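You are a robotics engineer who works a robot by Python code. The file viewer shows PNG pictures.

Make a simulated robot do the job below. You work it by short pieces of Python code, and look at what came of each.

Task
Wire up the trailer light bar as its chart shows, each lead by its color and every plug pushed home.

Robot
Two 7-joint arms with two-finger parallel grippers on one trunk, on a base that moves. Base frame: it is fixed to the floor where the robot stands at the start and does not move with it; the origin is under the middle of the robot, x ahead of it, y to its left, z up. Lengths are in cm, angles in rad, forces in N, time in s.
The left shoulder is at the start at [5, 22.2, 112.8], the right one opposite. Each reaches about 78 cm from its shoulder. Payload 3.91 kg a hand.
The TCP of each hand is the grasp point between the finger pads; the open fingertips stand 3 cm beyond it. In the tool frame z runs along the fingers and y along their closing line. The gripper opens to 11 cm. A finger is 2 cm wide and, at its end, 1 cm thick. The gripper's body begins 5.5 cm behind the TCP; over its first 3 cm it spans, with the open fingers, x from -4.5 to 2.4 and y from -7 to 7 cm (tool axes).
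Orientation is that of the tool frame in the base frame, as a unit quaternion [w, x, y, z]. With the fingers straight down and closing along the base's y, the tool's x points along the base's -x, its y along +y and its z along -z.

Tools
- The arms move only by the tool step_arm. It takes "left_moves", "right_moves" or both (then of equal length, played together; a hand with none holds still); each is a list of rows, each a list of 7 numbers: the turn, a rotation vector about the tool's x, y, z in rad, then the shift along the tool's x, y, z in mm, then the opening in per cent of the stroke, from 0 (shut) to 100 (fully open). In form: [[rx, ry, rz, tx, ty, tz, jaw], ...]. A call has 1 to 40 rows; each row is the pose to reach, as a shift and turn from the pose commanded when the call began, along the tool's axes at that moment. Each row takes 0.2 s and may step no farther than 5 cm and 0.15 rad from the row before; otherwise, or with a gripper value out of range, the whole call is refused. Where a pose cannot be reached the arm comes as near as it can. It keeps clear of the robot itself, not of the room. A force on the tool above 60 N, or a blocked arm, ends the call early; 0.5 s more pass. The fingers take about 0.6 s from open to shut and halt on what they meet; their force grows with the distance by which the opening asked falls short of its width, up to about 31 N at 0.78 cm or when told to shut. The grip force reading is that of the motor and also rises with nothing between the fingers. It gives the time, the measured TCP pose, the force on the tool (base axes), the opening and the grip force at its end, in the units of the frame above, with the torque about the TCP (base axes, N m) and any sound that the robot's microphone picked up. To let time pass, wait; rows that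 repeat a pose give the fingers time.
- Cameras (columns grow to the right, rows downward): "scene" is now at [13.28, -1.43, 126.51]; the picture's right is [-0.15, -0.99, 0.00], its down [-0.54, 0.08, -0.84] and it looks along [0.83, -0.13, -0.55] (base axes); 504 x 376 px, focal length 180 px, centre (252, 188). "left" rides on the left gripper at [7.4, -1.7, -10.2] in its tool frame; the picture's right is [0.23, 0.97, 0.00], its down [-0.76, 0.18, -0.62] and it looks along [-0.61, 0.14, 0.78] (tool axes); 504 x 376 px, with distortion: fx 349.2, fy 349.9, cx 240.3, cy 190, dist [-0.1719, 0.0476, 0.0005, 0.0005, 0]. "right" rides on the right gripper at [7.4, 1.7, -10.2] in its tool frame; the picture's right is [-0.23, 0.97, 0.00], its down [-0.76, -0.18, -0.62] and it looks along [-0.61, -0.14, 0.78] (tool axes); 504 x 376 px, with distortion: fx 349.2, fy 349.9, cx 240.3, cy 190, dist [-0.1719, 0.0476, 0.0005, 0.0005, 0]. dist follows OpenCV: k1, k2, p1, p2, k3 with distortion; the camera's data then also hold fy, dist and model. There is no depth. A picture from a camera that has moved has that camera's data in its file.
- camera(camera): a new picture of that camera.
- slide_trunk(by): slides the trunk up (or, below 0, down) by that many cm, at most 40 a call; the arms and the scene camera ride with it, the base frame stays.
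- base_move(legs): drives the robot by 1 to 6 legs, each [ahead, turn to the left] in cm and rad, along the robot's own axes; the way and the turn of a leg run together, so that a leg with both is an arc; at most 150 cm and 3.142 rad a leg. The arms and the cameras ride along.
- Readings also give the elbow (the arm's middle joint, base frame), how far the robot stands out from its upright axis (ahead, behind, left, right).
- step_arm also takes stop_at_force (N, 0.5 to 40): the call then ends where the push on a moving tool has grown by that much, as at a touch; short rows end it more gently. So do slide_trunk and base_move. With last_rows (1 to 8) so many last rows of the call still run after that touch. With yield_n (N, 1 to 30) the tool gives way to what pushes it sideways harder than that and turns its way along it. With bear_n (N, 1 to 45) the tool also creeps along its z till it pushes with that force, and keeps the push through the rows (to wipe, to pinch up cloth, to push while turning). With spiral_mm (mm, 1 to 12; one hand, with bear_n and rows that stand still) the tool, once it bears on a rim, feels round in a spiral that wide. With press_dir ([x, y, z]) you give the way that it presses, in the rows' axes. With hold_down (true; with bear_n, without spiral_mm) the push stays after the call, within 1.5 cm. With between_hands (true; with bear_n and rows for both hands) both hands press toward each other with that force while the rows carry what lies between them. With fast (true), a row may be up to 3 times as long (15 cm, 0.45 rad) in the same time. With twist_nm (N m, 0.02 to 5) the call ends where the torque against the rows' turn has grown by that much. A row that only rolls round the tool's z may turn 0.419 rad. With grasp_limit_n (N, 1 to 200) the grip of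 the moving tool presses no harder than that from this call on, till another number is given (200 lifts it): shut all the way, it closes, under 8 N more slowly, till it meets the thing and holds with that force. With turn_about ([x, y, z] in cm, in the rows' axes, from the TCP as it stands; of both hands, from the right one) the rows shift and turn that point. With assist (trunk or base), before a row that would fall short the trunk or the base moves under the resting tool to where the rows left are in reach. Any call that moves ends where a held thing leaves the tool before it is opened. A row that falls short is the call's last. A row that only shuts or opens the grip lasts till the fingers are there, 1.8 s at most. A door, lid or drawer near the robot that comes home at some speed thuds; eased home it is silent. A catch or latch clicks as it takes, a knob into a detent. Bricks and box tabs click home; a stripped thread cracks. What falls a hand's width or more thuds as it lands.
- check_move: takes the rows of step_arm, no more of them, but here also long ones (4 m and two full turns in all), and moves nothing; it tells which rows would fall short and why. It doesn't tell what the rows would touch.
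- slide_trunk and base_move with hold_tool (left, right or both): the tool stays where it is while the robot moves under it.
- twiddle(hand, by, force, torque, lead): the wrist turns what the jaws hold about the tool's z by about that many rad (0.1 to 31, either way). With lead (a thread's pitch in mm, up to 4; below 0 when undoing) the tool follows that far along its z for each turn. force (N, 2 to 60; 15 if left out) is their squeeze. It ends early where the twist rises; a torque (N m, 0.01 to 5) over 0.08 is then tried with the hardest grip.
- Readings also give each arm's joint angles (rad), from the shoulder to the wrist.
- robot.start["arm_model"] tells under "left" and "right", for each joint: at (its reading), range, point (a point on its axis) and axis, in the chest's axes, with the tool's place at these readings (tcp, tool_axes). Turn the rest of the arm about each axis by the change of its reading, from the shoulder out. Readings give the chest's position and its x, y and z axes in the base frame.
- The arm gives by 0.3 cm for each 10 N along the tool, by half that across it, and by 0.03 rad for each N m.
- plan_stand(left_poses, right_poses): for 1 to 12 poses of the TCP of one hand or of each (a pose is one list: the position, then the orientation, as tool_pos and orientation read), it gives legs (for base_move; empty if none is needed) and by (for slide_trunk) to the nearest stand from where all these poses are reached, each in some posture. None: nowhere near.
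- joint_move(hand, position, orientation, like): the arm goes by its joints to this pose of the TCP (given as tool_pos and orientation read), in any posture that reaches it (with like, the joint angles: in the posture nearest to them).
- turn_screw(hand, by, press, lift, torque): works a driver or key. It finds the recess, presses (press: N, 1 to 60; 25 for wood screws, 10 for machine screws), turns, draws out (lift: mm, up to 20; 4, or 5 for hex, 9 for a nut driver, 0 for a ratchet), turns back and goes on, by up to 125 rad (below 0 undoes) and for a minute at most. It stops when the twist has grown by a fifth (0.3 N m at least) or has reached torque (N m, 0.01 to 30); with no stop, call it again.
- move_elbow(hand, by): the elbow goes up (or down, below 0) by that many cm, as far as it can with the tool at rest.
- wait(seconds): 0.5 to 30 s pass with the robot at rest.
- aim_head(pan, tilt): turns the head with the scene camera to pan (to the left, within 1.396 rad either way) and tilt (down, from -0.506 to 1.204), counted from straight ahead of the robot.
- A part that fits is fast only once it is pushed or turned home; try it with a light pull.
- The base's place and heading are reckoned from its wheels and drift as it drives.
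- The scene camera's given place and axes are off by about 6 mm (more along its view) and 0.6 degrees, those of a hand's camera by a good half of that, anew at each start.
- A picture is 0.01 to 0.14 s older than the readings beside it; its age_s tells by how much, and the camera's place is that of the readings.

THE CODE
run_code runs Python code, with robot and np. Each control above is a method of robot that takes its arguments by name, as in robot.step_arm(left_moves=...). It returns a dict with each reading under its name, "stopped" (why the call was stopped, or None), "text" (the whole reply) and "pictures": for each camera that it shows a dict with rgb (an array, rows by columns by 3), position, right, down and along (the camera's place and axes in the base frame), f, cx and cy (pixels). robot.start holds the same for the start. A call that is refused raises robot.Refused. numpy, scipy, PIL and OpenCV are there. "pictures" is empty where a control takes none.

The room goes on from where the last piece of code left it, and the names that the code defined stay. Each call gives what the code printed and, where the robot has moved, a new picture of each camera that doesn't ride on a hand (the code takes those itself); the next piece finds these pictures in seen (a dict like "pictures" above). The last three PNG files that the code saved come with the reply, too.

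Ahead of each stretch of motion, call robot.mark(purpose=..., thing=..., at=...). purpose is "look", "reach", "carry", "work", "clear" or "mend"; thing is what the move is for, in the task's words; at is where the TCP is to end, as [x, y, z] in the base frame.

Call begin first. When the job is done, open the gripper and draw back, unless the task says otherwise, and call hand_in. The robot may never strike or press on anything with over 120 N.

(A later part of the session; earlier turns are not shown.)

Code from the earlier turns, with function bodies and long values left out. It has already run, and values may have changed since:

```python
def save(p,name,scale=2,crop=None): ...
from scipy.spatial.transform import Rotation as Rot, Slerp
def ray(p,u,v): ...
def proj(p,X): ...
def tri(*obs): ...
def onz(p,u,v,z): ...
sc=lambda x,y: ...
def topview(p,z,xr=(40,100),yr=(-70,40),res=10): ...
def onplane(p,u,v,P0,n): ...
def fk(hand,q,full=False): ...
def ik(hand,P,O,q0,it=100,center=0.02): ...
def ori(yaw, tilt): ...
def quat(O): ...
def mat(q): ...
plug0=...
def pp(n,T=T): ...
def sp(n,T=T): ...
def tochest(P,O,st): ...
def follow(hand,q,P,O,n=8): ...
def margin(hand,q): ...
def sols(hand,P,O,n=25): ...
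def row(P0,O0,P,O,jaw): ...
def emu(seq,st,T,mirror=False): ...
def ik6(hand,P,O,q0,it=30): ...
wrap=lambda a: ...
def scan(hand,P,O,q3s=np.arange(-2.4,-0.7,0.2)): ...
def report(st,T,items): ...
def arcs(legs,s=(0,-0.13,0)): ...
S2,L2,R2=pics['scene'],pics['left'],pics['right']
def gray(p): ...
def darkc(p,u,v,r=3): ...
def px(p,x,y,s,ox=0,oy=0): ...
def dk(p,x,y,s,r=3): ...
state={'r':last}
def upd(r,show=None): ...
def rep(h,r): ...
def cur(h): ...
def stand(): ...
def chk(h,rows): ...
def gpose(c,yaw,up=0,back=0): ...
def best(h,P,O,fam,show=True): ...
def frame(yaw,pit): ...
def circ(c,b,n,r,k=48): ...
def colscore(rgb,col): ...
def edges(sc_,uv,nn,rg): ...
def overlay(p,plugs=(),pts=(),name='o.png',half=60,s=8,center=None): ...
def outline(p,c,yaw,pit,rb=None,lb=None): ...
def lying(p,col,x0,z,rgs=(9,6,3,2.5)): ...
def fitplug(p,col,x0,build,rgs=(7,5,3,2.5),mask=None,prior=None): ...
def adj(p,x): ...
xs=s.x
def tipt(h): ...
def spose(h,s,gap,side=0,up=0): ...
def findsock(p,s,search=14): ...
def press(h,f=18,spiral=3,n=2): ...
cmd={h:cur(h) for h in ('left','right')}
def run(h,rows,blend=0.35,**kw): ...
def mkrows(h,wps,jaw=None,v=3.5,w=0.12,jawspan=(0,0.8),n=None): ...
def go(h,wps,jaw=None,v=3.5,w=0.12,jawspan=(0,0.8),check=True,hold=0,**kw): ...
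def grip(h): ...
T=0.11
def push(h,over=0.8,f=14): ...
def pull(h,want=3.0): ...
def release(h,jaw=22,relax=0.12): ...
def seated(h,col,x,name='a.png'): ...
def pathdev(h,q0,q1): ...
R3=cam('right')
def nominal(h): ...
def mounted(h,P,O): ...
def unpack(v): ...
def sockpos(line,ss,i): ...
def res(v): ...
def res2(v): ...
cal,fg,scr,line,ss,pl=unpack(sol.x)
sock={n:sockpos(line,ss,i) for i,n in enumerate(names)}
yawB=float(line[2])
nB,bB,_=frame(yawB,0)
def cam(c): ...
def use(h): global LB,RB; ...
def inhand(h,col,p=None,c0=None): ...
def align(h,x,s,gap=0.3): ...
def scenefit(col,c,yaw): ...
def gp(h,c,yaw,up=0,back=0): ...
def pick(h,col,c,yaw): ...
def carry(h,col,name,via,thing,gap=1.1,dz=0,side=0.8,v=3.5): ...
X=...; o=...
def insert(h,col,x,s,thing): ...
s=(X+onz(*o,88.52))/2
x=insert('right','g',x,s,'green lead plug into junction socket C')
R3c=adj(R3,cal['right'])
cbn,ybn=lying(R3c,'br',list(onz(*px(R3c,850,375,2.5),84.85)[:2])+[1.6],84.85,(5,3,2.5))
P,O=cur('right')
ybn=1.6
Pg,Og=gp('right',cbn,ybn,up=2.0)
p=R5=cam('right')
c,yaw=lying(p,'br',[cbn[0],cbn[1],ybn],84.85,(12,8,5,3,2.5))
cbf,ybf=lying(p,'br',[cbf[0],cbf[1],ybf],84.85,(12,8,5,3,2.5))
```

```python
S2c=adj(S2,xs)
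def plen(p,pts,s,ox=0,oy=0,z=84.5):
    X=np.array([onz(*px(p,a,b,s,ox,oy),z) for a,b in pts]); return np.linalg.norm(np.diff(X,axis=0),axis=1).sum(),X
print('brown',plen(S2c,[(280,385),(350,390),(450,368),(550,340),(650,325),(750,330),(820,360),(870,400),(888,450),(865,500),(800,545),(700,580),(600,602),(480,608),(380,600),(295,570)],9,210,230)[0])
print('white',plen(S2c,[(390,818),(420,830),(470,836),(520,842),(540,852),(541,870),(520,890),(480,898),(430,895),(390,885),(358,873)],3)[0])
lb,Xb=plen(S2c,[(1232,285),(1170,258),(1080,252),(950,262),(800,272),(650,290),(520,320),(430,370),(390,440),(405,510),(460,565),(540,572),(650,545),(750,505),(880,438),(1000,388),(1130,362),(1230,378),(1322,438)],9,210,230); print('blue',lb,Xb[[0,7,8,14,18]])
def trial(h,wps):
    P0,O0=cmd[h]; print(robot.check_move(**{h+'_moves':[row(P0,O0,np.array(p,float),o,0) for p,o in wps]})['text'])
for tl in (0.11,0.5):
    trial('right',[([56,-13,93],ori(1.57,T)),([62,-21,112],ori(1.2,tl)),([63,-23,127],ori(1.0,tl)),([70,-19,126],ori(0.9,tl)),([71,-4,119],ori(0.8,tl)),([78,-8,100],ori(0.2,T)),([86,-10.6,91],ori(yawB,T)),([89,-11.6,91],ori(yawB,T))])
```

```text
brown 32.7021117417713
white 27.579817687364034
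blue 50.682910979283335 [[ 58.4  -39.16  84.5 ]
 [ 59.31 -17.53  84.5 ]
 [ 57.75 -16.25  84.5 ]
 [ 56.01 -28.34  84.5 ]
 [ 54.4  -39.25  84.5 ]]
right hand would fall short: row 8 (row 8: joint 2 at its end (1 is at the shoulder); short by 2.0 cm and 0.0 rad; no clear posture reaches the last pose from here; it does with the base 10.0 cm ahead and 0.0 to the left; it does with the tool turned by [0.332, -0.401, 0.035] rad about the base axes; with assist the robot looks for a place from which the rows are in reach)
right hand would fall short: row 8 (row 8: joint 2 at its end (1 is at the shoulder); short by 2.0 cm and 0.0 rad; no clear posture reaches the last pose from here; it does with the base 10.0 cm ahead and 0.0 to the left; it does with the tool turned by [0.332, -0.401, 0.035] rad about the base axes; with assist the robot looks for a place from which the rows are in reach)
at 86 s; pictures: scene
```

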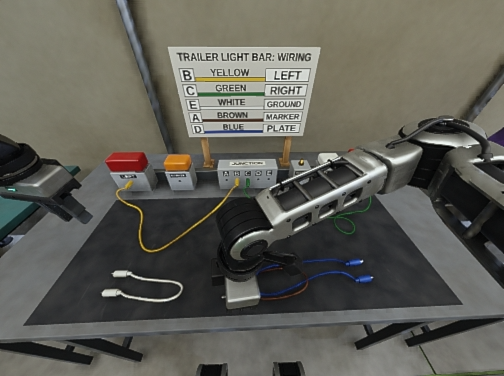

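```python
L2c=adj(L2,cal['left'])
cwf=onz(*px(L2c,1134,106,2.5),84.85); cwn=onz(*px(L2c,1173,32,2.5),84.85)
use('left')
cwf,ywf=lying(L2c,'w',[cwf[0],cwf[1],1.45],84.85,(3,2,2)); cwn,ywn=lying(L2c,'w',[cwn[0],cwn[1],1.45],84.85,(3,2,2))
use('right')
def two(p,a,b,s,ox=0,oy=0):
    A=onz(*px(p,*a,s,ox,oy),84.85);B=onz(*px(p,*b,s,ox,oy),84.85); return A+0.48*(B-A),float(np.arctan2(*(B-A)[[1,0]]))
cblf,yblf=two(S2c,(1232,286),(1392,265),9,210,230); cbln,ybln=two(S2c,(1323,439),(1488,410),9,210,230); print(cblf,yblf,cbln,ybln)
plug0.update(wf=(cwf[0],cwf[1],ywf),wn=(cwn[0],cwn[1],ywn),blf=(cblf[0],cblf[1],yblf),bln=(cbln[0],cbln[1],ybln))
def pp(n,T_=None): x_,y_,a=plug0[n]; return gpose([x_,y_,84.85],a)
def sp(n,T_=None): return sock[n]-1.1*nB+[0,0,2.35],ori(yawB,T+0.025)
st=stand(); print(st)
for st_ in [st,(st[0]+3.5,st[1]-0.4,st[2],st[3]),(st[0]+3.5,st[1]-0.4,st[2],119)]:
    print(np.array(st_)); report(st_,T,[('left',n) for n in ('wf','wn','MARKER','E')]+[('right',n) for n in ('blf','bln','A','D')])
```

```text
plug w [63.231, 13.383, 1.443] rms 0.19
plug w [59.269, 13.942, 1.451] rms 0.27
[ 58.19 -41.12  84.85] -1.5892021006484587 [ 54.28 -41.21  84.85] -1.5611899378797474
(29.3, -11.92, np.float64(-0.12189915507037595), 113.62)
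[ 29.3  -11.92  -0.12 113.62]
 left      wf  | +1: q3 -2.4..-0.8 best m=0.19(j4) q3 -2.2 q6 1.35 q7 -0.49 | -1: q3 -2.4..-0.8 best m=0.19(j4) q3 -2.2 q6 -1.35 q7 2.65
 left      wn  | +1: q3 -2.4..-0.8 best m=0.05(j4) q3 -2.4 q6 1.34 q7 -0.42 | -1: q3 -2.4..-0.8 best m=0.05(j4) q3 -2.4 q6 -1.34 q7 2.72
 left  MARKER  | +1: q3 -2.4..-0.8 best m=0.46(j7) q3 -1.8 q6 1.29 q7 -2.54 | -1: q3 -2.4..-0.8 best m=0.72(j6) q3 -1.8 q6 -1.29 q7 0.60
 left       E  | +1: none                                               | -1: none                                              
right     blf  | +1: q3 -2.4..-0.8 best m=0.23(j4) q3 -2.2 q6 1.29 q7 -0.45 | -1: q3 -2.4..-0.8 best m=0.23(j4) q3 -2.2 q6 -1.29 q7 2.69
right     bln  | +1: q3 -2.4..-0.8 best m=0.09(j4) q3 -0.8 q6 1.82 q7 -0.60 | -1: q3 -2.4..-0.8 best m=0.09(j4) q3 -0.8 q6 -1.82 q7 2.54
right       A  | +1: none                                               | -1: none                                              
right       D  | +1: q3 -2.4..-0.8 best m=0.46(j2) q3 -1.6 q6 1.41 q7 -2.38 | -1: q3 -2.4..-0.8 best m=0.46(j2) q3 -1.6 q6 -1.41 q7 0.76
[ 32.8  -12.32  -0.12 113.62]
 left      wf  | +1: q3 -2.4..-0.8 best m=0.07(j4) q3 -2.4 q6 1.33 q7 -0.43 | -1: q3 -2.4..-0.8 best m=0.07(j4) q3 -2.4 q6 -1.33 q7 2.72
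 left      wn  | +1: none                                               | -1: none                                              
 left  MARKER  | +1: q3 -2.4..-0.8 best m=0.58(j7) q3 -1.8 q6 1.29 q7 -2.42 | -1: q3 -2.4..-0.8 best m=0.72(j6) q3 -1.8 q6 -1.29 q7 0.72
 left       E  | +1: q3 -2.4..-0.8 best m=0.19(j2) q3 -1.6 q6 1.43 q7 -2.22 | -1: q3 -2.4..-0.8 best m=0.19(j2) q3 -1.6 q6 -1.43 q7 0.92
right     blf  | +1: q3 -2.4..-0.8 best m=0.10(j4) q3 -0.8 q6 1.85 q7 -0.57 | -1: q3 -2.4..-0.8 best m=0.10(j4) q3 -0.8 q6 -1.85 q7 2.57
right     bln  | +1: none                                               | -1: none                                              
right       A  | +1: q3 -2.4..-0.8 best m=0.18(j2) q3 -1.6 q6 1.42 q7 -2.25 | -1: q3 -2.4..-0.8 best m=0.18(j2) q3 -1.6 q6 -1.42 q7 0.89
right       D  | +1: q3 -2.4..-0.8 best m=0.57(j2) q3 -1.6 q6 1.42 q7 -2.22 | -1: q3 -2.4..-0.8 best m=0.57(j2) q3 -1.6 q6 -1.42 q7 0.93
[ 32.8  -12.32  -0.12 119.  ]
 left      wf  | +1: q3 -2.4..-0.8 best m=0.15(j4) q3 -2.4 q6 1.20 q7 -0.35 | -1: q3 -2.4..-0.8 best m=0.15(j4) q3 -2.4 q6 -1.20 q7 2.79
 left      wn  | +1: q3 -2.4..-0.8 best m=0.03(j4) q3 -2.4 q6 1.26 q7 -0.31 | -1: q3 -2.4..-0.8 best m=0.03(j4) q3 -2.4 q6 -1.26 q7 2.83
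 left  MARKER  | +1: q3 -2.4..-0.8 best m=0.58(j7) q3 -1.8 q6 1.20 q7 -2.42 | -1: q3 -2.4..-0.8 best m=0.77(j3) q3 -1.8 q6 -1.20 q7 0.72
 left       E  | +1: q3 -2.4..-0.8 best m=0.15(j2) q3 -1.6 q6 1.35 q7 -2.26 | -1: q3 -2.4..-0.8 best m=0.15(j2) q3 -1.6 q6 -1.35 q7 0.89
right     blf  | +1: q3 -2.4..-0.8 best m=0.18(j4) q3 -0.8 q6 1.76 q7 -0.64 | -1: q3 -2.4..-0.8 best m=0.18(j4) q3 -0.8 q6 -1.76 q7 2.50
right     bln  | +1: q3 -2.4..-0.8 best m=0.05(j4) q3 -2.4 q6 1.21 q7 -0.26 | -1: q3 -2.4..-0.8 best m=0.05(j4) q3 -2.4 q6 -1.21 q7 2.88
right       A  | +1: q3 -2.4..-0.8 best m=0.15(j2) q3 -1.6 q6 1.34 q7 -2.29 | -1: q3 -2.4..-0.8 best m=0.15(j2) q3 -1.6 q6 -1.34 q7 0.85
right       D  | +1: q3 -2.4..-0.8 best m=0.55(j2) q3 -1.6 q6 1.35 q7 -2.23 | -1: q3 -2.4..-0.8 best m=0.55(j2) q3 -1.6 q6 -1.35 q7 0.91
at 86 s; pictures: none, as the robot has not moved
```

```python
for st_,it_ in [((st[0],st[1],0.03,st[3]),[('left','wf'),('left','wn'),('left','MARKER'),('right','A')]),((st[0]+2,st[1]-0.3,-0.22,st[3]),[('left','E')]+[('right',n) for n in ('blf','bln','D','PLATE','GROUND')])]:
    print(np.array(st_)); report(st_,T,it_)
pick('right','br',c,yaw)
assert 1.0<state['r']['right_grip_width']<1.35
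P,O=cur('right')
robot.mark(purpose='carry',thing='brown lead, lifted free of the blue lead on the way to junction socket A',at=[float(a) for a in spose('right',sock['A'],0)[0]])
go('right',[(P+[0.7,-0.7,5],O),([62,-20,110],ori(1.2,0.3)),([63,-21,126],ori(1.0,0.45))],v=3.0)
p=cam('scene'); save(p,'s.png',3.5,(100,0,400,340))
```

```text
[ 29.3  -11.92   0.03 113.62]
 left      wf  | +1: q3 -2.4..-0.8 best m=0.32(j4) q3 -2.2 q6 1.26 q7 -0.51 | -1: q3 -2.4..-0.8 best m=0.32(j4) q3 -2.2 q6 -1.26 q7 2.63
 left      wn  | +1: q3 -2.4..-0.8 best m=0.17(j4) q3 -2.2 q6 1.30 q7 -0.44 | -1: q3 -2.4..-0.8 best m=0.17(j4) q3 -2.2 q6 -1.30 q7 2.70
 left  MARKER  | +1: q3 -2.4..-0.8 best m=0.33(j7) q3 -1.6 q6 1.38 q7 -2.67 | -1: q3 -2.4..-0.8 best m=0.68(j2) q3 -1.8 q6 -1.29 q7 0.47
right       A  | +1: q3 -2.4..-0.8 best m=0.37(j2) q3 -1.6 q6 1.42 q7 -2.25 | -1: q3 -2.4..-0.8 best m=0.37(j2) q3 -1.6 q6 -1.42 q7 0.89
[ 31.3  -12.22  -0.22 113.62]
 left       E  | +1: q3 -2.4..-0.8 best m=0.34(j2) q3 -1.6 q6 1.43 q7 -2.17 | -1: q3 -2.4..-0.8 best m=0.34(j2) q3 -1.6 q6 -1.43 q7 0.97
right     blf  | +1: q3 -2.4..-0.8 best m=0.24(j4) q3 -2.2 q6 1.26 q7 -0.43 | -1: q3 -2.4..-0.8 best m=0.24(j4) q3 -2.2 q6 -1.26 q7 2.71
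right     bln  | +1: q3 -2.4..-0.8 best m=0.09(j4) q3 -2.4 q6 1.18 q7 -0.37 | -1: q3 -2.4..-0.8 best m=0.09(j4) q3 -2.4 q6 -1.18 q7 2.78
right       D  | +1: q3 -2.4..-0.8 best m=0.34(j2) q3 -1.6 q6 1.41 q7 -2.39 | -1: q3 -2.4..-0.8 best m=0.34(j2) q3 -1.6 q6 -1.41 q7 0.75
right   PLATE  | +1: q3 -2.4..-0.8 best m=0.28(j7) q3 -1.6 q6 1.37 q7 -2.73 | -1: q3 -2.4..-0.8 best m=0.73(j6) q3 -1.8 q6 -1.28 q7 0.41
right  GROUND  | +1: q3 -2.4..-0.8 best m=0.47(j7) q3 -1.8 q6 1.29 q7 -2.53 | -1: q3 -2.4..-0.8 best m=0.72(j6) q3 -1.8 q6 -1.29 q7 0.61
right t 87.2 pos [55.3, -12.02, 87.22] yaw 1.571 tilt 0.109 roll -0.001 F [0.1, -0.8, 0.8] grip 3.06 0.1 q [1.545, 0.187, -1.826, 2.119, 1.379, -1.26, 0.265] chest z 113.62 stopped: None
    right joints allow a turn about the tool's z of [2.793, -3.316]
    off by [ 0.13  0.02 -0.1 ] [-0.001, -0.001, -0.002]
right t 87.7 pos [55.21, -12.04, 87.2] yaw 1.576 tilt 0.109 roll -0.002 F [-2.0, -1.2, 2.9] grip 1.19 31.0 q [1.545, 0.187, -1.824, 2.119, 1.381, -1.26, 0.265] chest z 113.63 stopped: None
    left_mean force [0.31, -0.24, 0.0]
    right_mean force [-1.26, -0.63, 2.19]
    right joints allow a turn about the tool's z of [2.793, -3.316]
    off by [-0.   -0.   -0.08] [-0.001, -0.001, 0.004]
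in hand [-0.35  0.06  2.4 ] dyaw -0.004 pitch 0.003 rms 0.16 centre [ 55.15 -11.43  84.86] tip [55.15 -9.03 84.86]
right t 91.6 pos [62.93, -20.94, 125.8] yaw 1.002 tilt 0.450 roll 0.002 F [-0.8, -0.3, 0.2] grip 1.19 31.0 q [2.15, 0.574, -1.222, 1.754, 2.115, -1.634, 0.286] chest z 113.46 stopped: None
    right joints allow a turn about the tool's z of [3.316, -3.316]
    off by [-0.07  0.06 -0.2 ] [0.001, 0.002, 0.002]
at 92 s; pictures: scene, s.png
```

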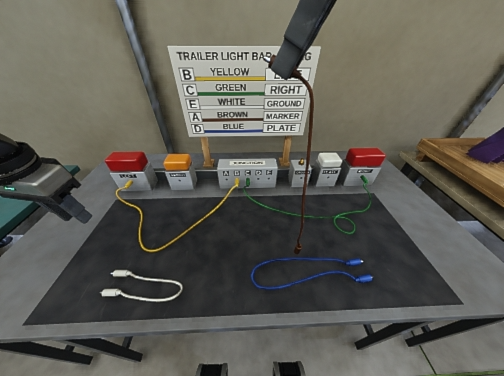

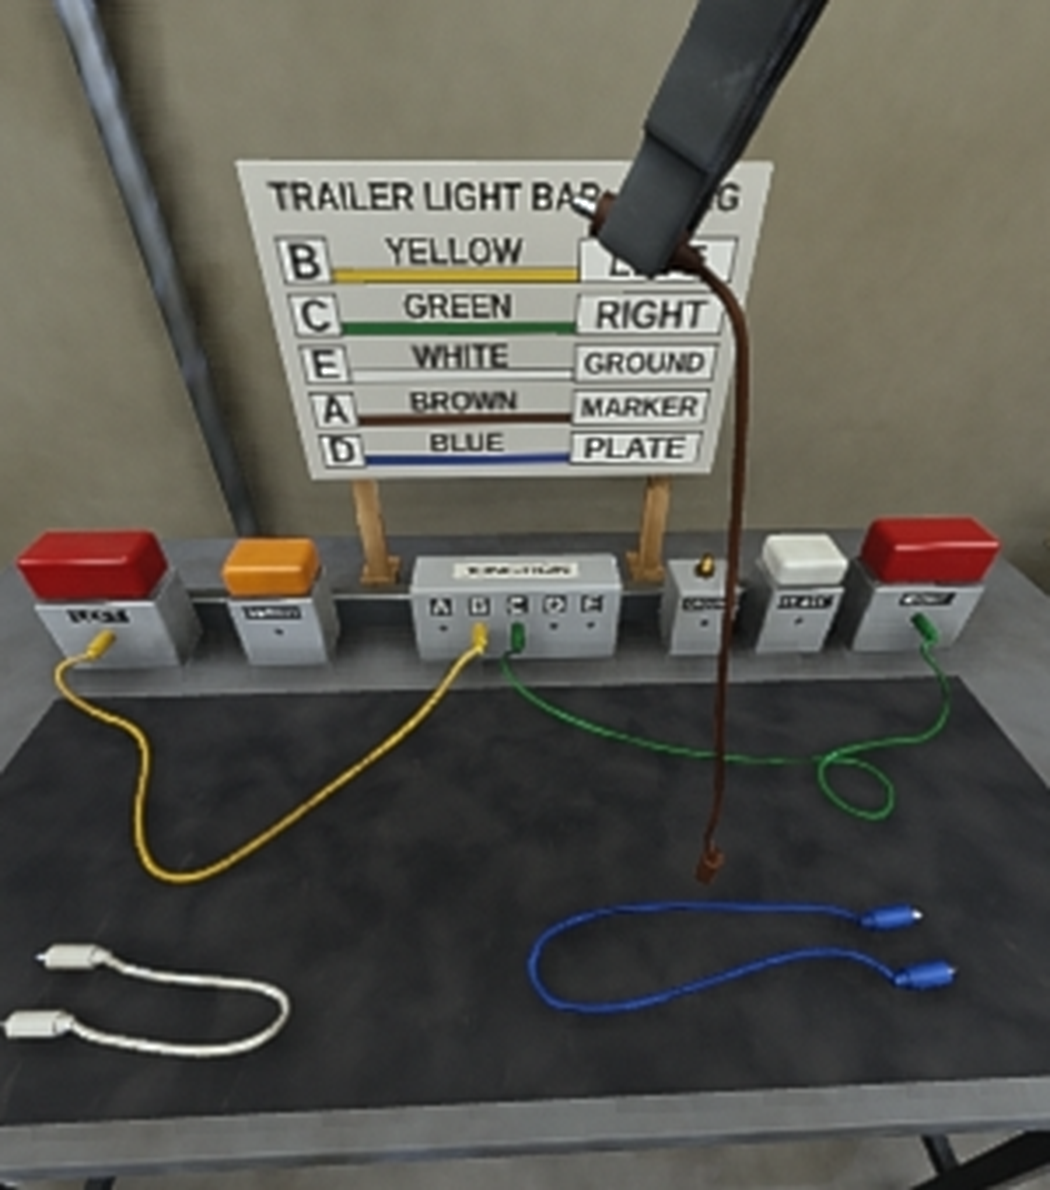

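```python
Sb=p
P,O=cur('right'); hang=P+O@np.array([2.8,0,3.0]); print(hang)
o_,d_=ray(*px(Sb,705,885,3.5,100,0)); t_=((hang-o_)[:2]@d_[:2])/(d_[:2]@d_[:2]); print('hanging tip',o_+t_*d_)
def basemove(legs):
    s0=stand(); r=robot.base_move(legs=legs); upd(r); s1=stand(); print(r['robot x, y, heading'],np.array(s1),r['stopped'])
    Rz=Rot.from_euler('z',s1[2]-s0[2]).as_matrix()
    for h in cmd: cmd[h]=cur(h); print(h,cur(h)[0])
def register(pa,pb,regs=((84,96,-62,25),)):
    # planar shift of the room between two scene pictures, from the empty sockets
    A=[];B=[]
    for n in free:
        ua=darkc(pa,*proj(pa,sock[n]),2); ub=darkc(pb,*proj(pb,sock[n]),2); A.append(onz(pa,*ua,88.54));B.append(onz(pb,*ub,88.54)); print(n,A[-1]-sock[n],B[-1]-A[-1])
free=['MARKER','A','D','E','GROUND','PLATE']
basemove([[0.0,0.14]])
Sc=cam('scene'); register(Sb,Sc); save(Sc,'s.png',3)
```

```text
[ 62.27 -21.96 121.88]
hanging tip [ 58.8  -26.63  91.83]
[29.52, -12.02, 0.011] [ 29.37 -11.87   0.01 113.46] None
left [ 65.34  24.24 100.02]
right [ 63.93 -16.2  125.85]
MARKER [ 0.46 -0.01  0.  ] [-0.04 -0.09  0.  ]
A [ 0.27 -0.2   0.  ] [-0.08 -0.1   0.  ]
D [ 0.14 -0.15  0.  ] [-0.09 -0.19  0.  ]
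E [ 0.12 -0.25  0.  ] [-0.11 -0.12  0.  ]
GROUND [-0.05 -0.17  0.  ] [-0.1  -0.22  0.  ]
PLATE [-0.15 -0.15  0.  ] [-0.12 -0.16  0.  ]
at 98 s; pictures: scene, s.png
```

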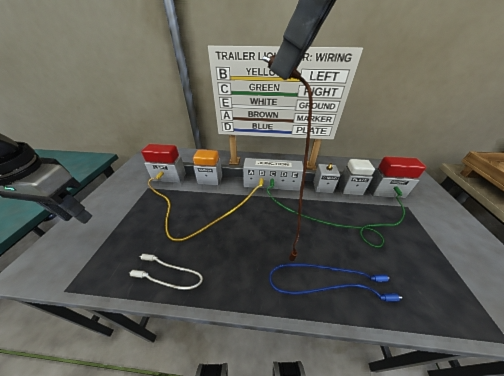

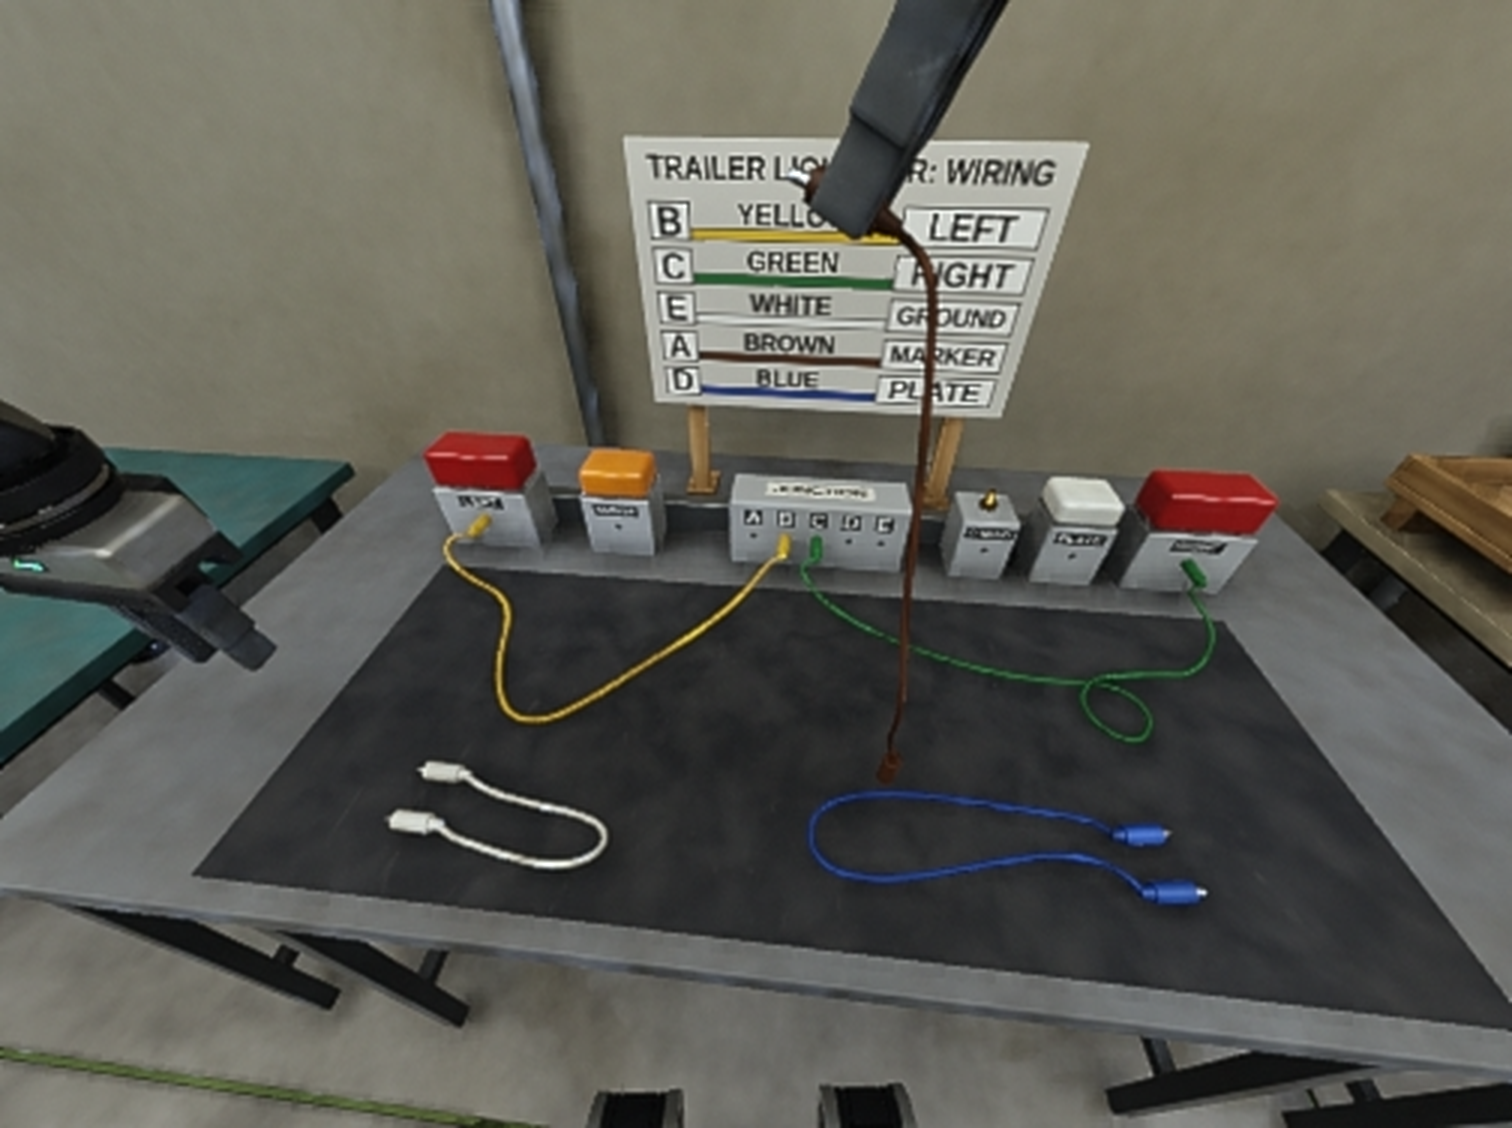

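```python
for n in sock: sock[n]=sock[n]+[-0.06,-0.1,0]
sA=sock['A'].copy()
p,x,X,o=carry('right','br','A',lambda Pe:[([70,-12,124.5],ori(1.1,0.45)),([71,-1,119.5],ori(1.0,0.4)),([72.5,0,110],ori(0.7,0.3)),(Pe-5.5*nB+1.5*bB+[0,0,4],ori(yawB+0.15,T+0.03))],'brown lead plug to junction socket A',v=2.6)
save(cam('scene'),'s.png',5,(130,140,380,310))
```

```text
right t 104.0 pos [85.94, -10.76, 90.78] yaw -0.096 tilt 0.136 roll 0.003 F [0.0, 0.5, -0.6] grip 1.19 31.2 q [1.634, 0.002, -1.869, 0.929, 1.684, -1.3, 1.033] chest z 113.66 stopped: None
    right joints allow a turn about the tool's z of [1.92, -4.014]
    off by [ 0.11 -0.08 -0.04] [0.002, -0.006, 0.003]
in hand [-0.25 -0.13  2.4 ] dyaw 0.012 pitch 0.039 rms 0.32 centre [ 86.5  -10.93  88.44] tip [ 88.89 -11.14  88.53]
socket px 236.3 203.9 radius 0.305 on plane [ 89.88 -12.    88.61] at height [ 89.95 -12.03  88.54] expected [ 89.89 -11.83  88.54]
at 105 s; pictures: scene, o.png, s.png
```

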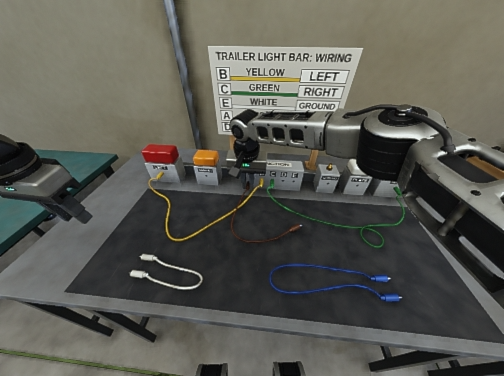

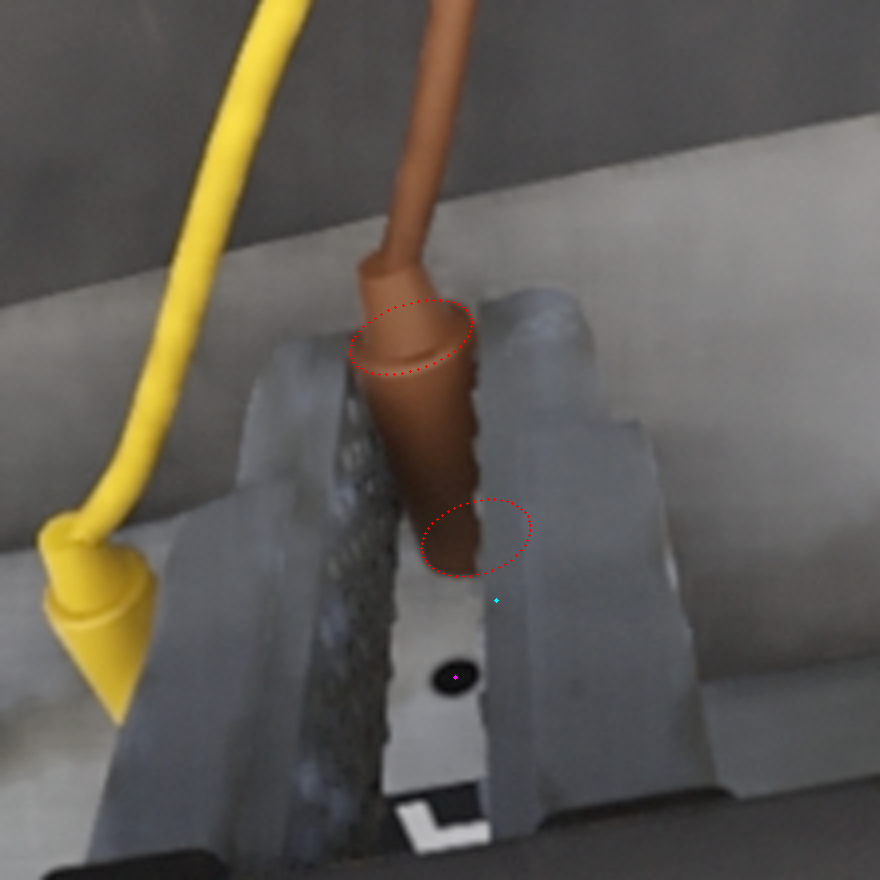

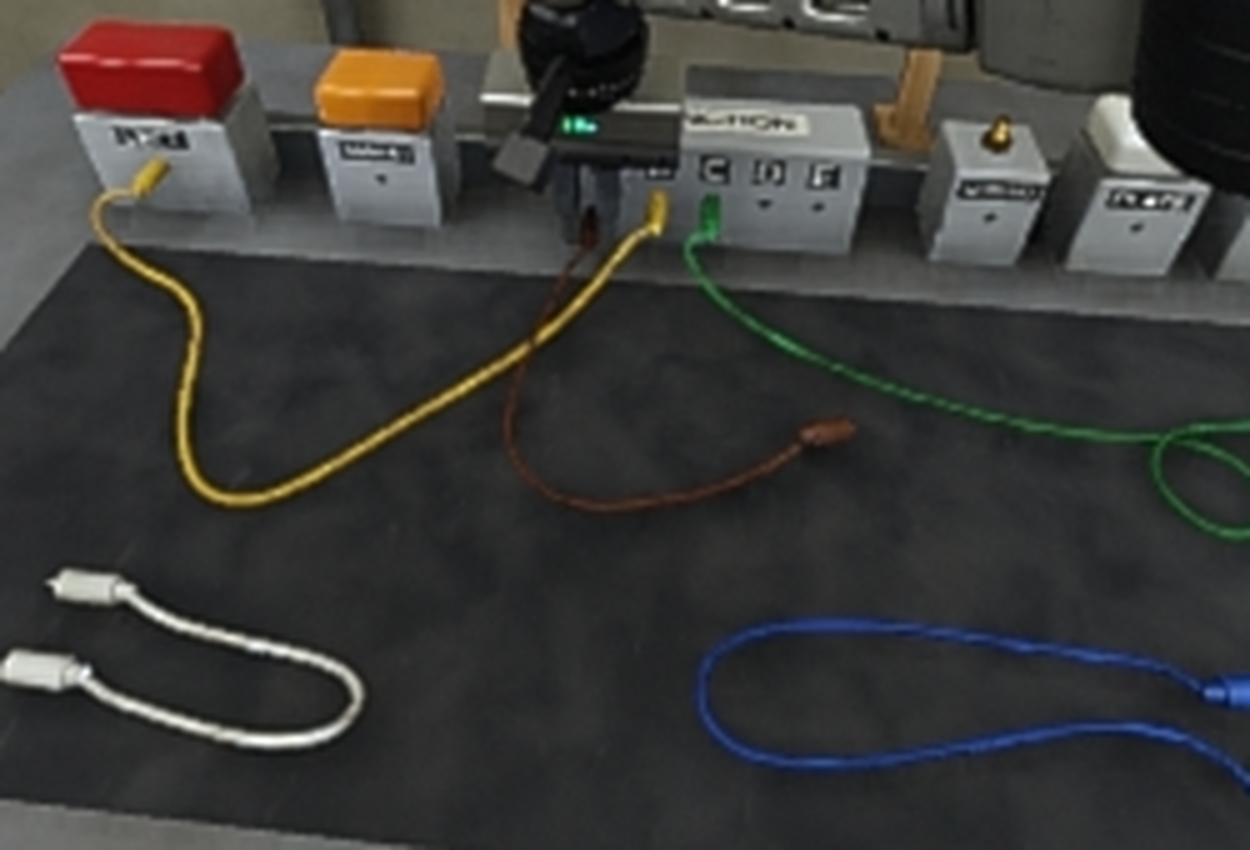

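```python
s=(X+onz(*o,88.52))/2
x=insert('right','br',x,s,'brown lead plug into junction socket A')
P,O=cur('right')
robot.mark(purpose='clear',thing='brown lead plug in junction socket A',at=[68,-46,98])
release('right',20); seated('right','br',x)
Sd=cam('scene'); save(Sd,'s.png',20,(275,210,315,240))
```

```text
right t 106.2 pos [86.72, -11.59, 90.82] yaw -0.096 tilt 0.136 roll 0.003 F [-0.7, -0.1, 0.1] grip 1.19 30.9 q [1.628, 0.009, -1.862, 0.899, 1.684, -1.304, 0.997] chest z 113.66 stopped: None
    right joints allow a turn about the tool's z of [1.92, -4.014]
    off by [0.04 0.01 0.  ] [0.002, -0.001, 0.003]
right t 108.3 pos [87.99, -11.62, 90.98] yaw -0.100 tilt 0.124 roll -0.004 F [-12.0, -0.7, 0.3] grip 1.19 31.1 q [1.6, -0.054, -1.845, 0.733, 1.698, -1.335, 0.901] chest z 113.47 stopped: None
    right joints allow a turn about the tool's z of [2.094, -3.84]
    heard snap
    off by [-0.65  0.18  0.17] [-0.004, 0.011, -0.002]
from home: in 0.00 side 0.11 up 0.16 force -11.871514342869617 heard snap
in hand [-0.39 -0.19  2.58] dyaw -0.001 pitch 0.019 rms 0.53 centre [ 88.68 -11.89  88.47] tip [ 91.06 -12.14  88.52]
right t 109.2 pos [87.95, -11.64, 90.96] yaw -0.098 tilt 0.132 roll 0.002 F [3.2, 2.0, -3.8] grip 1.19 30.6 q [1.632, -0.037, -1.894, 0.785, 1.74, -1.304, 0.923] chest z 113.25 stopped: None
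    left_mean force [0.14, 0.32, -0.2]
    right_mean force [2.61, 2.41, -2.38]
    right joints allow a turn about the tool's z of [2.094, -3.84]
    off by [-0.03  0.14  0.14] [0.002, 0.003, 0.0]
moved -0.04 pull force 2.4
right t 109.9 pos [88.04, -11.87, 90.95] yaw -0.098 tilt 0.132 roll 0.002 F [0.2, 0.0, 0.0] grip 2.16 0.1 q [1.632, -0.035, -1.892, 0.784, 1.74, -1.306, 0.922] chest z 113.26 stopped: None
    right joints allow a turn about the tool's z of [2.094, -3.84]
    off by [-0.06 -0.08  0.13] [0.002, 0.003, 0.0]
seated [88.735, -11.903, 88.256, -0.077, 0.121] rms 0.27 front [ 90.12 -12.01  88.43] gap -0.24
at 110 s; pictures: scene, o.png, a.png, s.png
```

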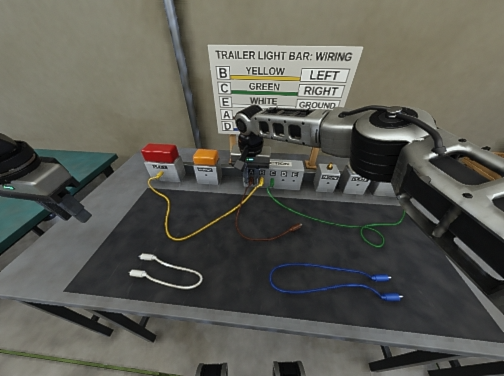

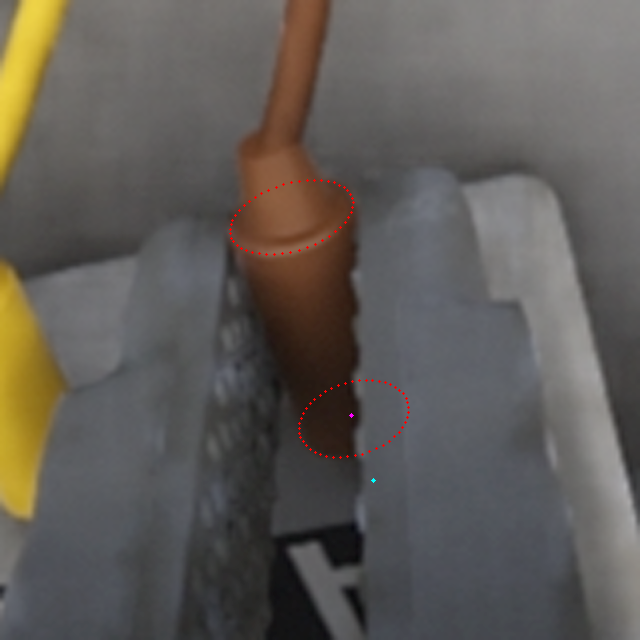

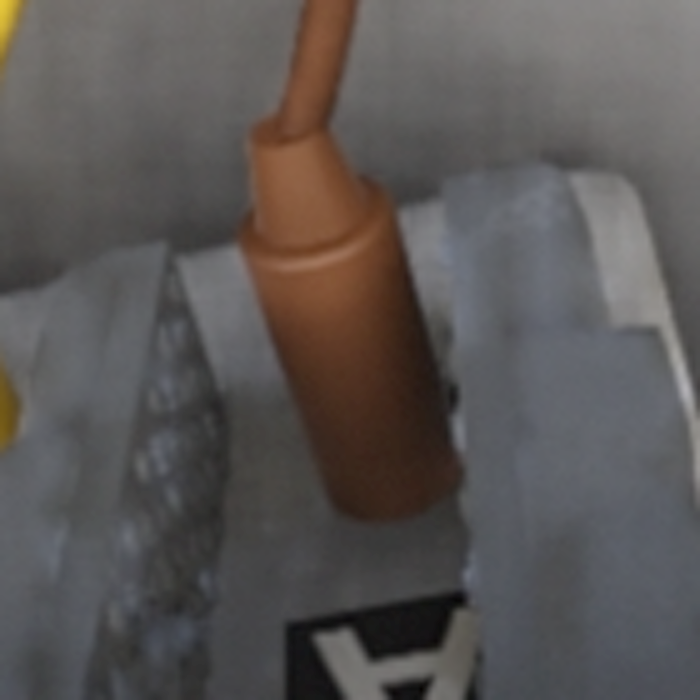

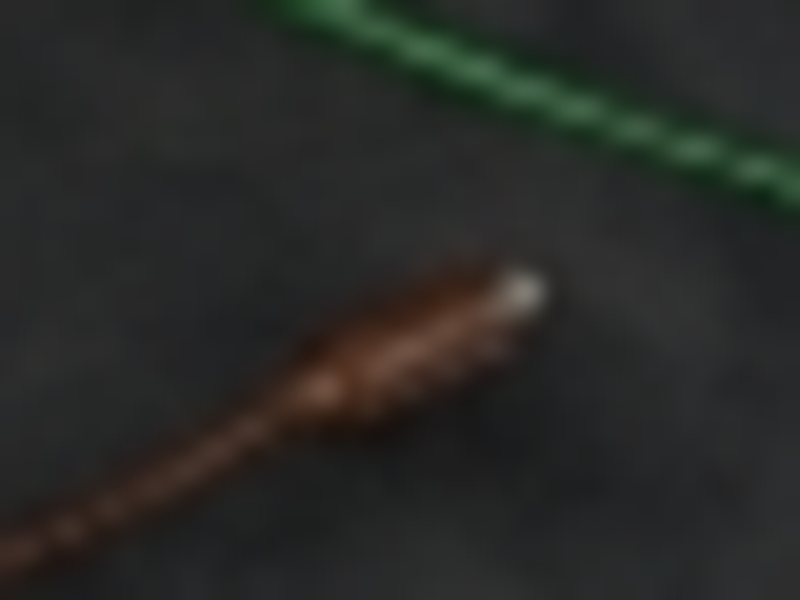

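```python
cb2,yb2=two(Sd,(295,402),(540,282),20,275,210); print(cb2,yb2)
trial('left',[gp('left',cb2,yb2,up=5),gp('left',cb2,yb2)])
P,O=cur('right')
go('right',[(P-1.0*nB+[0,0,3],ori(yawB,T+0.03)),(P-6*nB-4*bB+[0,0,6],ori(yawB-0.1,T)),([68,-50,100],ori(-0.9,T))],jaw=29,v=4.2,jawspan=(0.2,0.8))
Pg,Og=gp('left',cb2,yb2,up=2.2)
robot.mark(purpose='reach',thing='second brown lead plug',at=[float(a) for a in gp('left',cb2,yb2)[0]])
go('left',[gp('left',cb2,yb2,up=5.5,back=2.5),(Pg,Og)],jaw=29,v=4.2)
use('left'); p=cam('left'); c,yaw=lying(p,'br',[cb2[0],cb2[1],yb2],84.85,(14,10,8,5,3,2.5))
overlay(p,[(c,yaw,0)],half=90,s=4)
```

```text
[ 72.14 -24.57  84.85] -1.0870881396855072
left hand would fall short: row 1, 2 (row 1: the arm would meet the other arm; short by 5.4 cm and 0.087 rad; another posture of the arm reaches the last pose; with assist the robot looks for a place from which the rows are in reach)
right t 113.3 pos [67.84, -50.0, 100.17] yaw -0.900 tilt 0.108 roll -0.003 F [0.4, 0.3, -0.7] grip 3.07 0.1 q [2.122, 1.381, -1.991, 1.983, 1.6, -1.639, 1.492] chest z 113.51 stopped: None
    right joints allow a turn about the tool's z of [1.396, -4.363]
    off by [-0.16  0.    0.17] [-0.001, 0.004, 0.0]
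left t 117.0 pos [71.99, -24.24, 89.24] yaw -1.082 tilt 0.108 roll -0.001 F [-0.3, 0.2, -0.4] grip 3.07 0.0 q [1.602, -0.131, -1.792, 1.262, 1.642, -1.262, 0.293] chest z 113.52 stopped: None
    left joints allow a turn about the tool's z of [3.142, -2.967]
    off by [ 0.11 -0.18 -0.28] [0.002, 0.002, 0.006]
plug br [72.207, -24.502, -1.05] rms 0.29
at 117 s; pictures: scene, o.png
```

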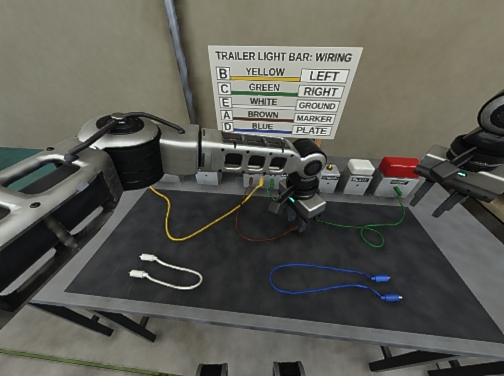

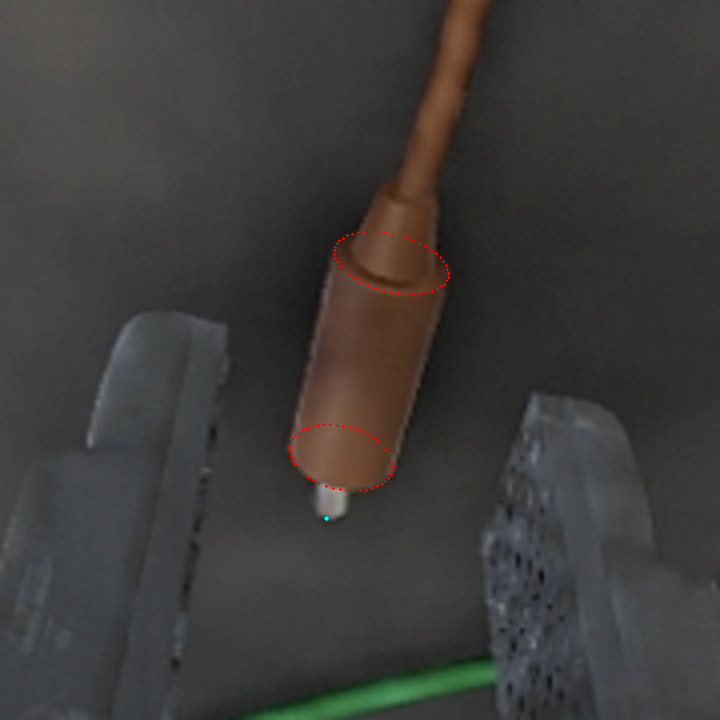

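```python
pick('left','br',c,yaw)
P,O=cur('left')
p,x,X,o=carry('left','br','MARKER',lambda Pe:[(P+[0,1,5],O),([74,-8,94.5],ori(-0.55,T)),(Pe-4.5*nB-1*bB+[0,0,1.0],ori(yawB-0.08,T))],'brown lead plug to the MARKER lamp',side=0.65)
```

```text
left t 118.3 pos [71.97, -23.84, 87.39] yaw -1.051 tilt 0.109 roll 0.003 F [0.3, -0.2, 0.8] grip 3.07 0.0 q [1.567, -0.133, -1.819, 1.258, 1.606, -1.232, 0.33] chest z 113.52 stopped: None
    left joints allow a turn about the tool's z of [3.316, -2.618]
    off by [0.05 0.17 0.07] [0.002, -0.002, -0.001]
left t 118.8 pos [71.96, -23.85, 87.38] yaw -1.051 tilt 0.107 roll 0.002 F [0.1, -0.7, -0.7] grip 1.17 30.6 q [1.567, -0.134, -1.819, 1.258, 1.607, -1.232, 0.33] chest z 113.52 stopped: None
    left_mean force [0.05, -0.28, -0.1]
    right_mean force [-0.14, 0.12, -0.28]
    left joints allow a turn about the tool's z of [3.316, -2.618]
    off by [0.02 0.1  0.04] [0.002, 0.0, -0.0]
in hand [-0.46 -0.07  2.59] dyaw 0.004 pitch -0.001 rms 0.16 centre [ 72.27 -24.52  84.86] tip [ 73.47 -26.6   84.85]
left t 122.2 pos [87.15, 3.77, 91.02] yaw -0.106 tilt 0.130 roll -0.001 F [-0.8, 0.5, -0.9] grip 1.17 31.0 q [1.641, 0.414, -1.833, 1.157, 1.651, -1.276, 0.62] chest z 113.48 stopped: None
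    left joints allow a turn about the tool's z of [3.491, -2.443]
    off by [0.03 0.09 0.02] [-0.001, -0.0, -0.007]
in hand [-0.36  0.05  2.61] dyaw -0.002 pitch 0.002 rms 0.21 centre [87.85  3.74 88.48] tip [90.23  3.48 88.49]
socket px 231.7 211.8 radius 0.311 on plane [91.46  3.84 88.69] at height [91.63  3.85 88.54] expected [91.45  3.83 88.54]
at 122 s; pictures: scene, o.png
```

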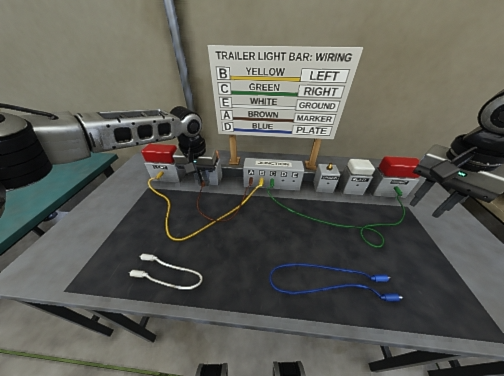

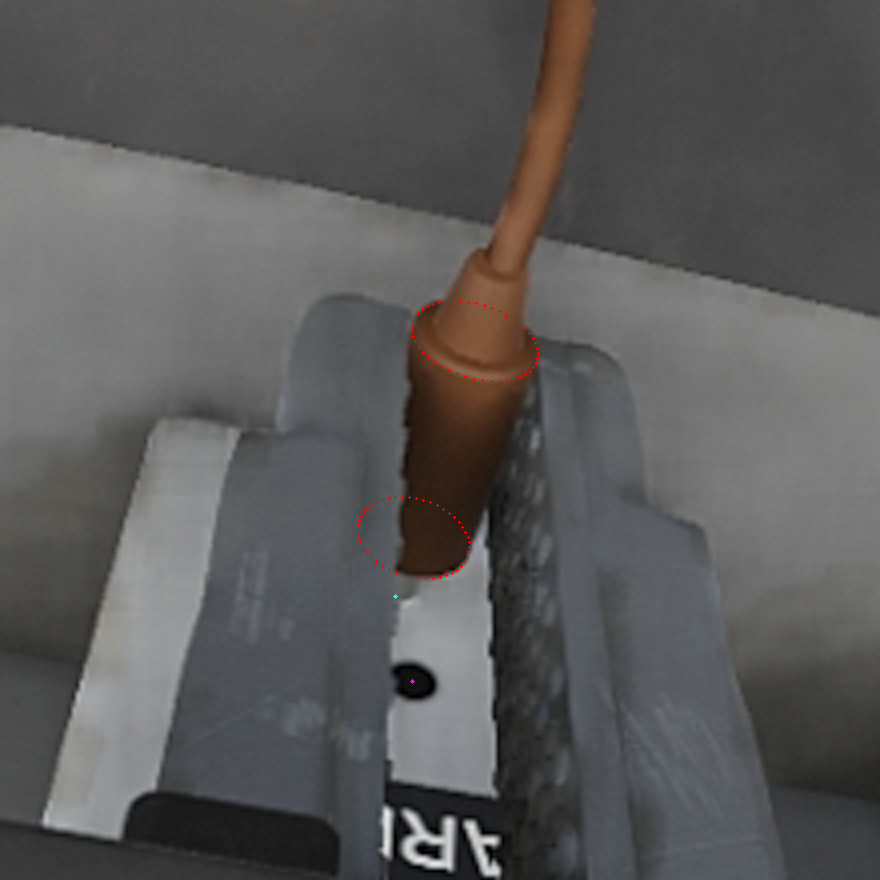

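```python
s=(X+onz(*o,88.52))/2
x=insert('left','br',x,s,'brown lead plug into the MARKER lamp socket')
P,O=cur('left')
robot.mark(purpose='clear',thing='brown lead plug in the MARKER lamp',at=[float(a) for a in P-1.2*nB+[0,0,3]])
release('left',22); seated('left','br',x)
Pg,Og=gp('left',cwf,ywf,up=2.2)
robot.mark(purpose='reach',thing='white lead plug',at=[float(a) for a in gp('left',cwf,ywf)[0]])
go('left',[(P-1.2*nB+[0,0,3],ori(yawB,T+0.03)),(P-6*nB+1.5*bB+[0,0,4.5],ori(yawB+0.25,T)),(Pg+[1.5,-0.5,3],ori(ywf-0.05,T)),(Pg,Og)],jaw=29,v=4,jawspan=(0.2,0.8))
p=cam('left'); c,yaw=lying(p,'w',[cwf[0],cwf[1],ywf],84.85,(12,8,5,3,2.5))
overlay(p,[(c,yaw,0)],half=90,s=4,name='w.png')
```

```text
left t 123.2 pos [88.21, 3.96, 91.15] yaw -0.096 tilt 0.130 roll -0.002 F [-0.6, -0.4, -0.3] grip 1.16 30.9 q [1.646, 0.386, -1.852, 1.086, 1.682, -1.269, 0.579] chest z 113.53 stopped: None
    left joints allow a turn about the tool's z of [3.491, -2.443]
    off by [ 0.05 -0.18  0.03] [-0.001, 0.005, 0.003]
left t 125.5 pos [89.73, 4.04, 90.98] yaw -0.102 tilt 0.116 roll -0.004 F [-11.2, -1.1, 0.4] grip 1.16 31.3 q [1.618, 0.316, -1.831, 0.932, 1.703, -1.299, 0.49] chest z 113.38 stopped: None
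    left joints allow a turn about the tool's z of [3.491, -2.443]
    heard snap
    off by [-0.41  0.02 -0.13] [-0.002, 0.017, -0.004]
from home: in 0.27 side 0.06 up -0.14 force -11.035804684498896 heard snap
in hand [-0.41 -0.11  2.59] dyaw -0.007 pitch 0.004 rms 0.13 centre [90.42  3.85 88.45] tip [92.81  3.59 88.46]
left t 126.4 pos [89.68, 4.04, 90.94] yaw -0.096 tilt 0.134 roll -0.004 F [5.4, -2.0, -2.8] grip 1.16 30.8 q [1.623, 0.34, -1.833, 0.981, 1.686, -1.276, 0.522] chest z 113.57 stopped: None
    left_mean force [5.09, -2.38, -2.25]
    right_mean force [0.08, -0.25, -0.11]
    left joints allow a turn about the tool's z of [3.491, -2.443]
    off by [ 0.17  0.01 -0.18] [-0.003, -0.001, 0.002]
moved -0.05 pull force 5.3
left t 127.1 pos [89.58, 4.14, 91.07] yaw -0.097 tilt 0.136 roll -0.005 F [0.9, 1.0, 0.1] grip 2.48 0.0 q [1.625, 0.344, -1.833, 0.986, 1.684, -1.276, 0.522] chest z 113.46 stopped: None
    left joints allow a turn about the tool's z of [3.491, -2.443]
    off by [-0.05  0.12 -0.05] [-0.005, -0.003, 0.002]
seated [90.558, 3.968, 88.306, -0.106, 0.042] rms 0.19 front [91.95  3.82 88.36] gap -0.49
left t 130.9 pos [63.25, 12.82, 89.5] yaw 1.446 tilt 0.111 roll -0.002 F [-0.3, -0.5, 0.0] grip 3.06 0.0 q [1.843, 1.025, -2.082, 2.231, 1.454, -1.361, 2.623] chest z 113.51 stopped: None
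    left joints allow a turn about the tool's z of [5.585, -0.349]
    off by [ 0.09  0.   -0.02] [0.0, -0.002, 0.003]
plug w [63.478, 13.579, 1.442] rms 0.21
at 131 s; pictures: scene, o.png, a.png, w.png
```

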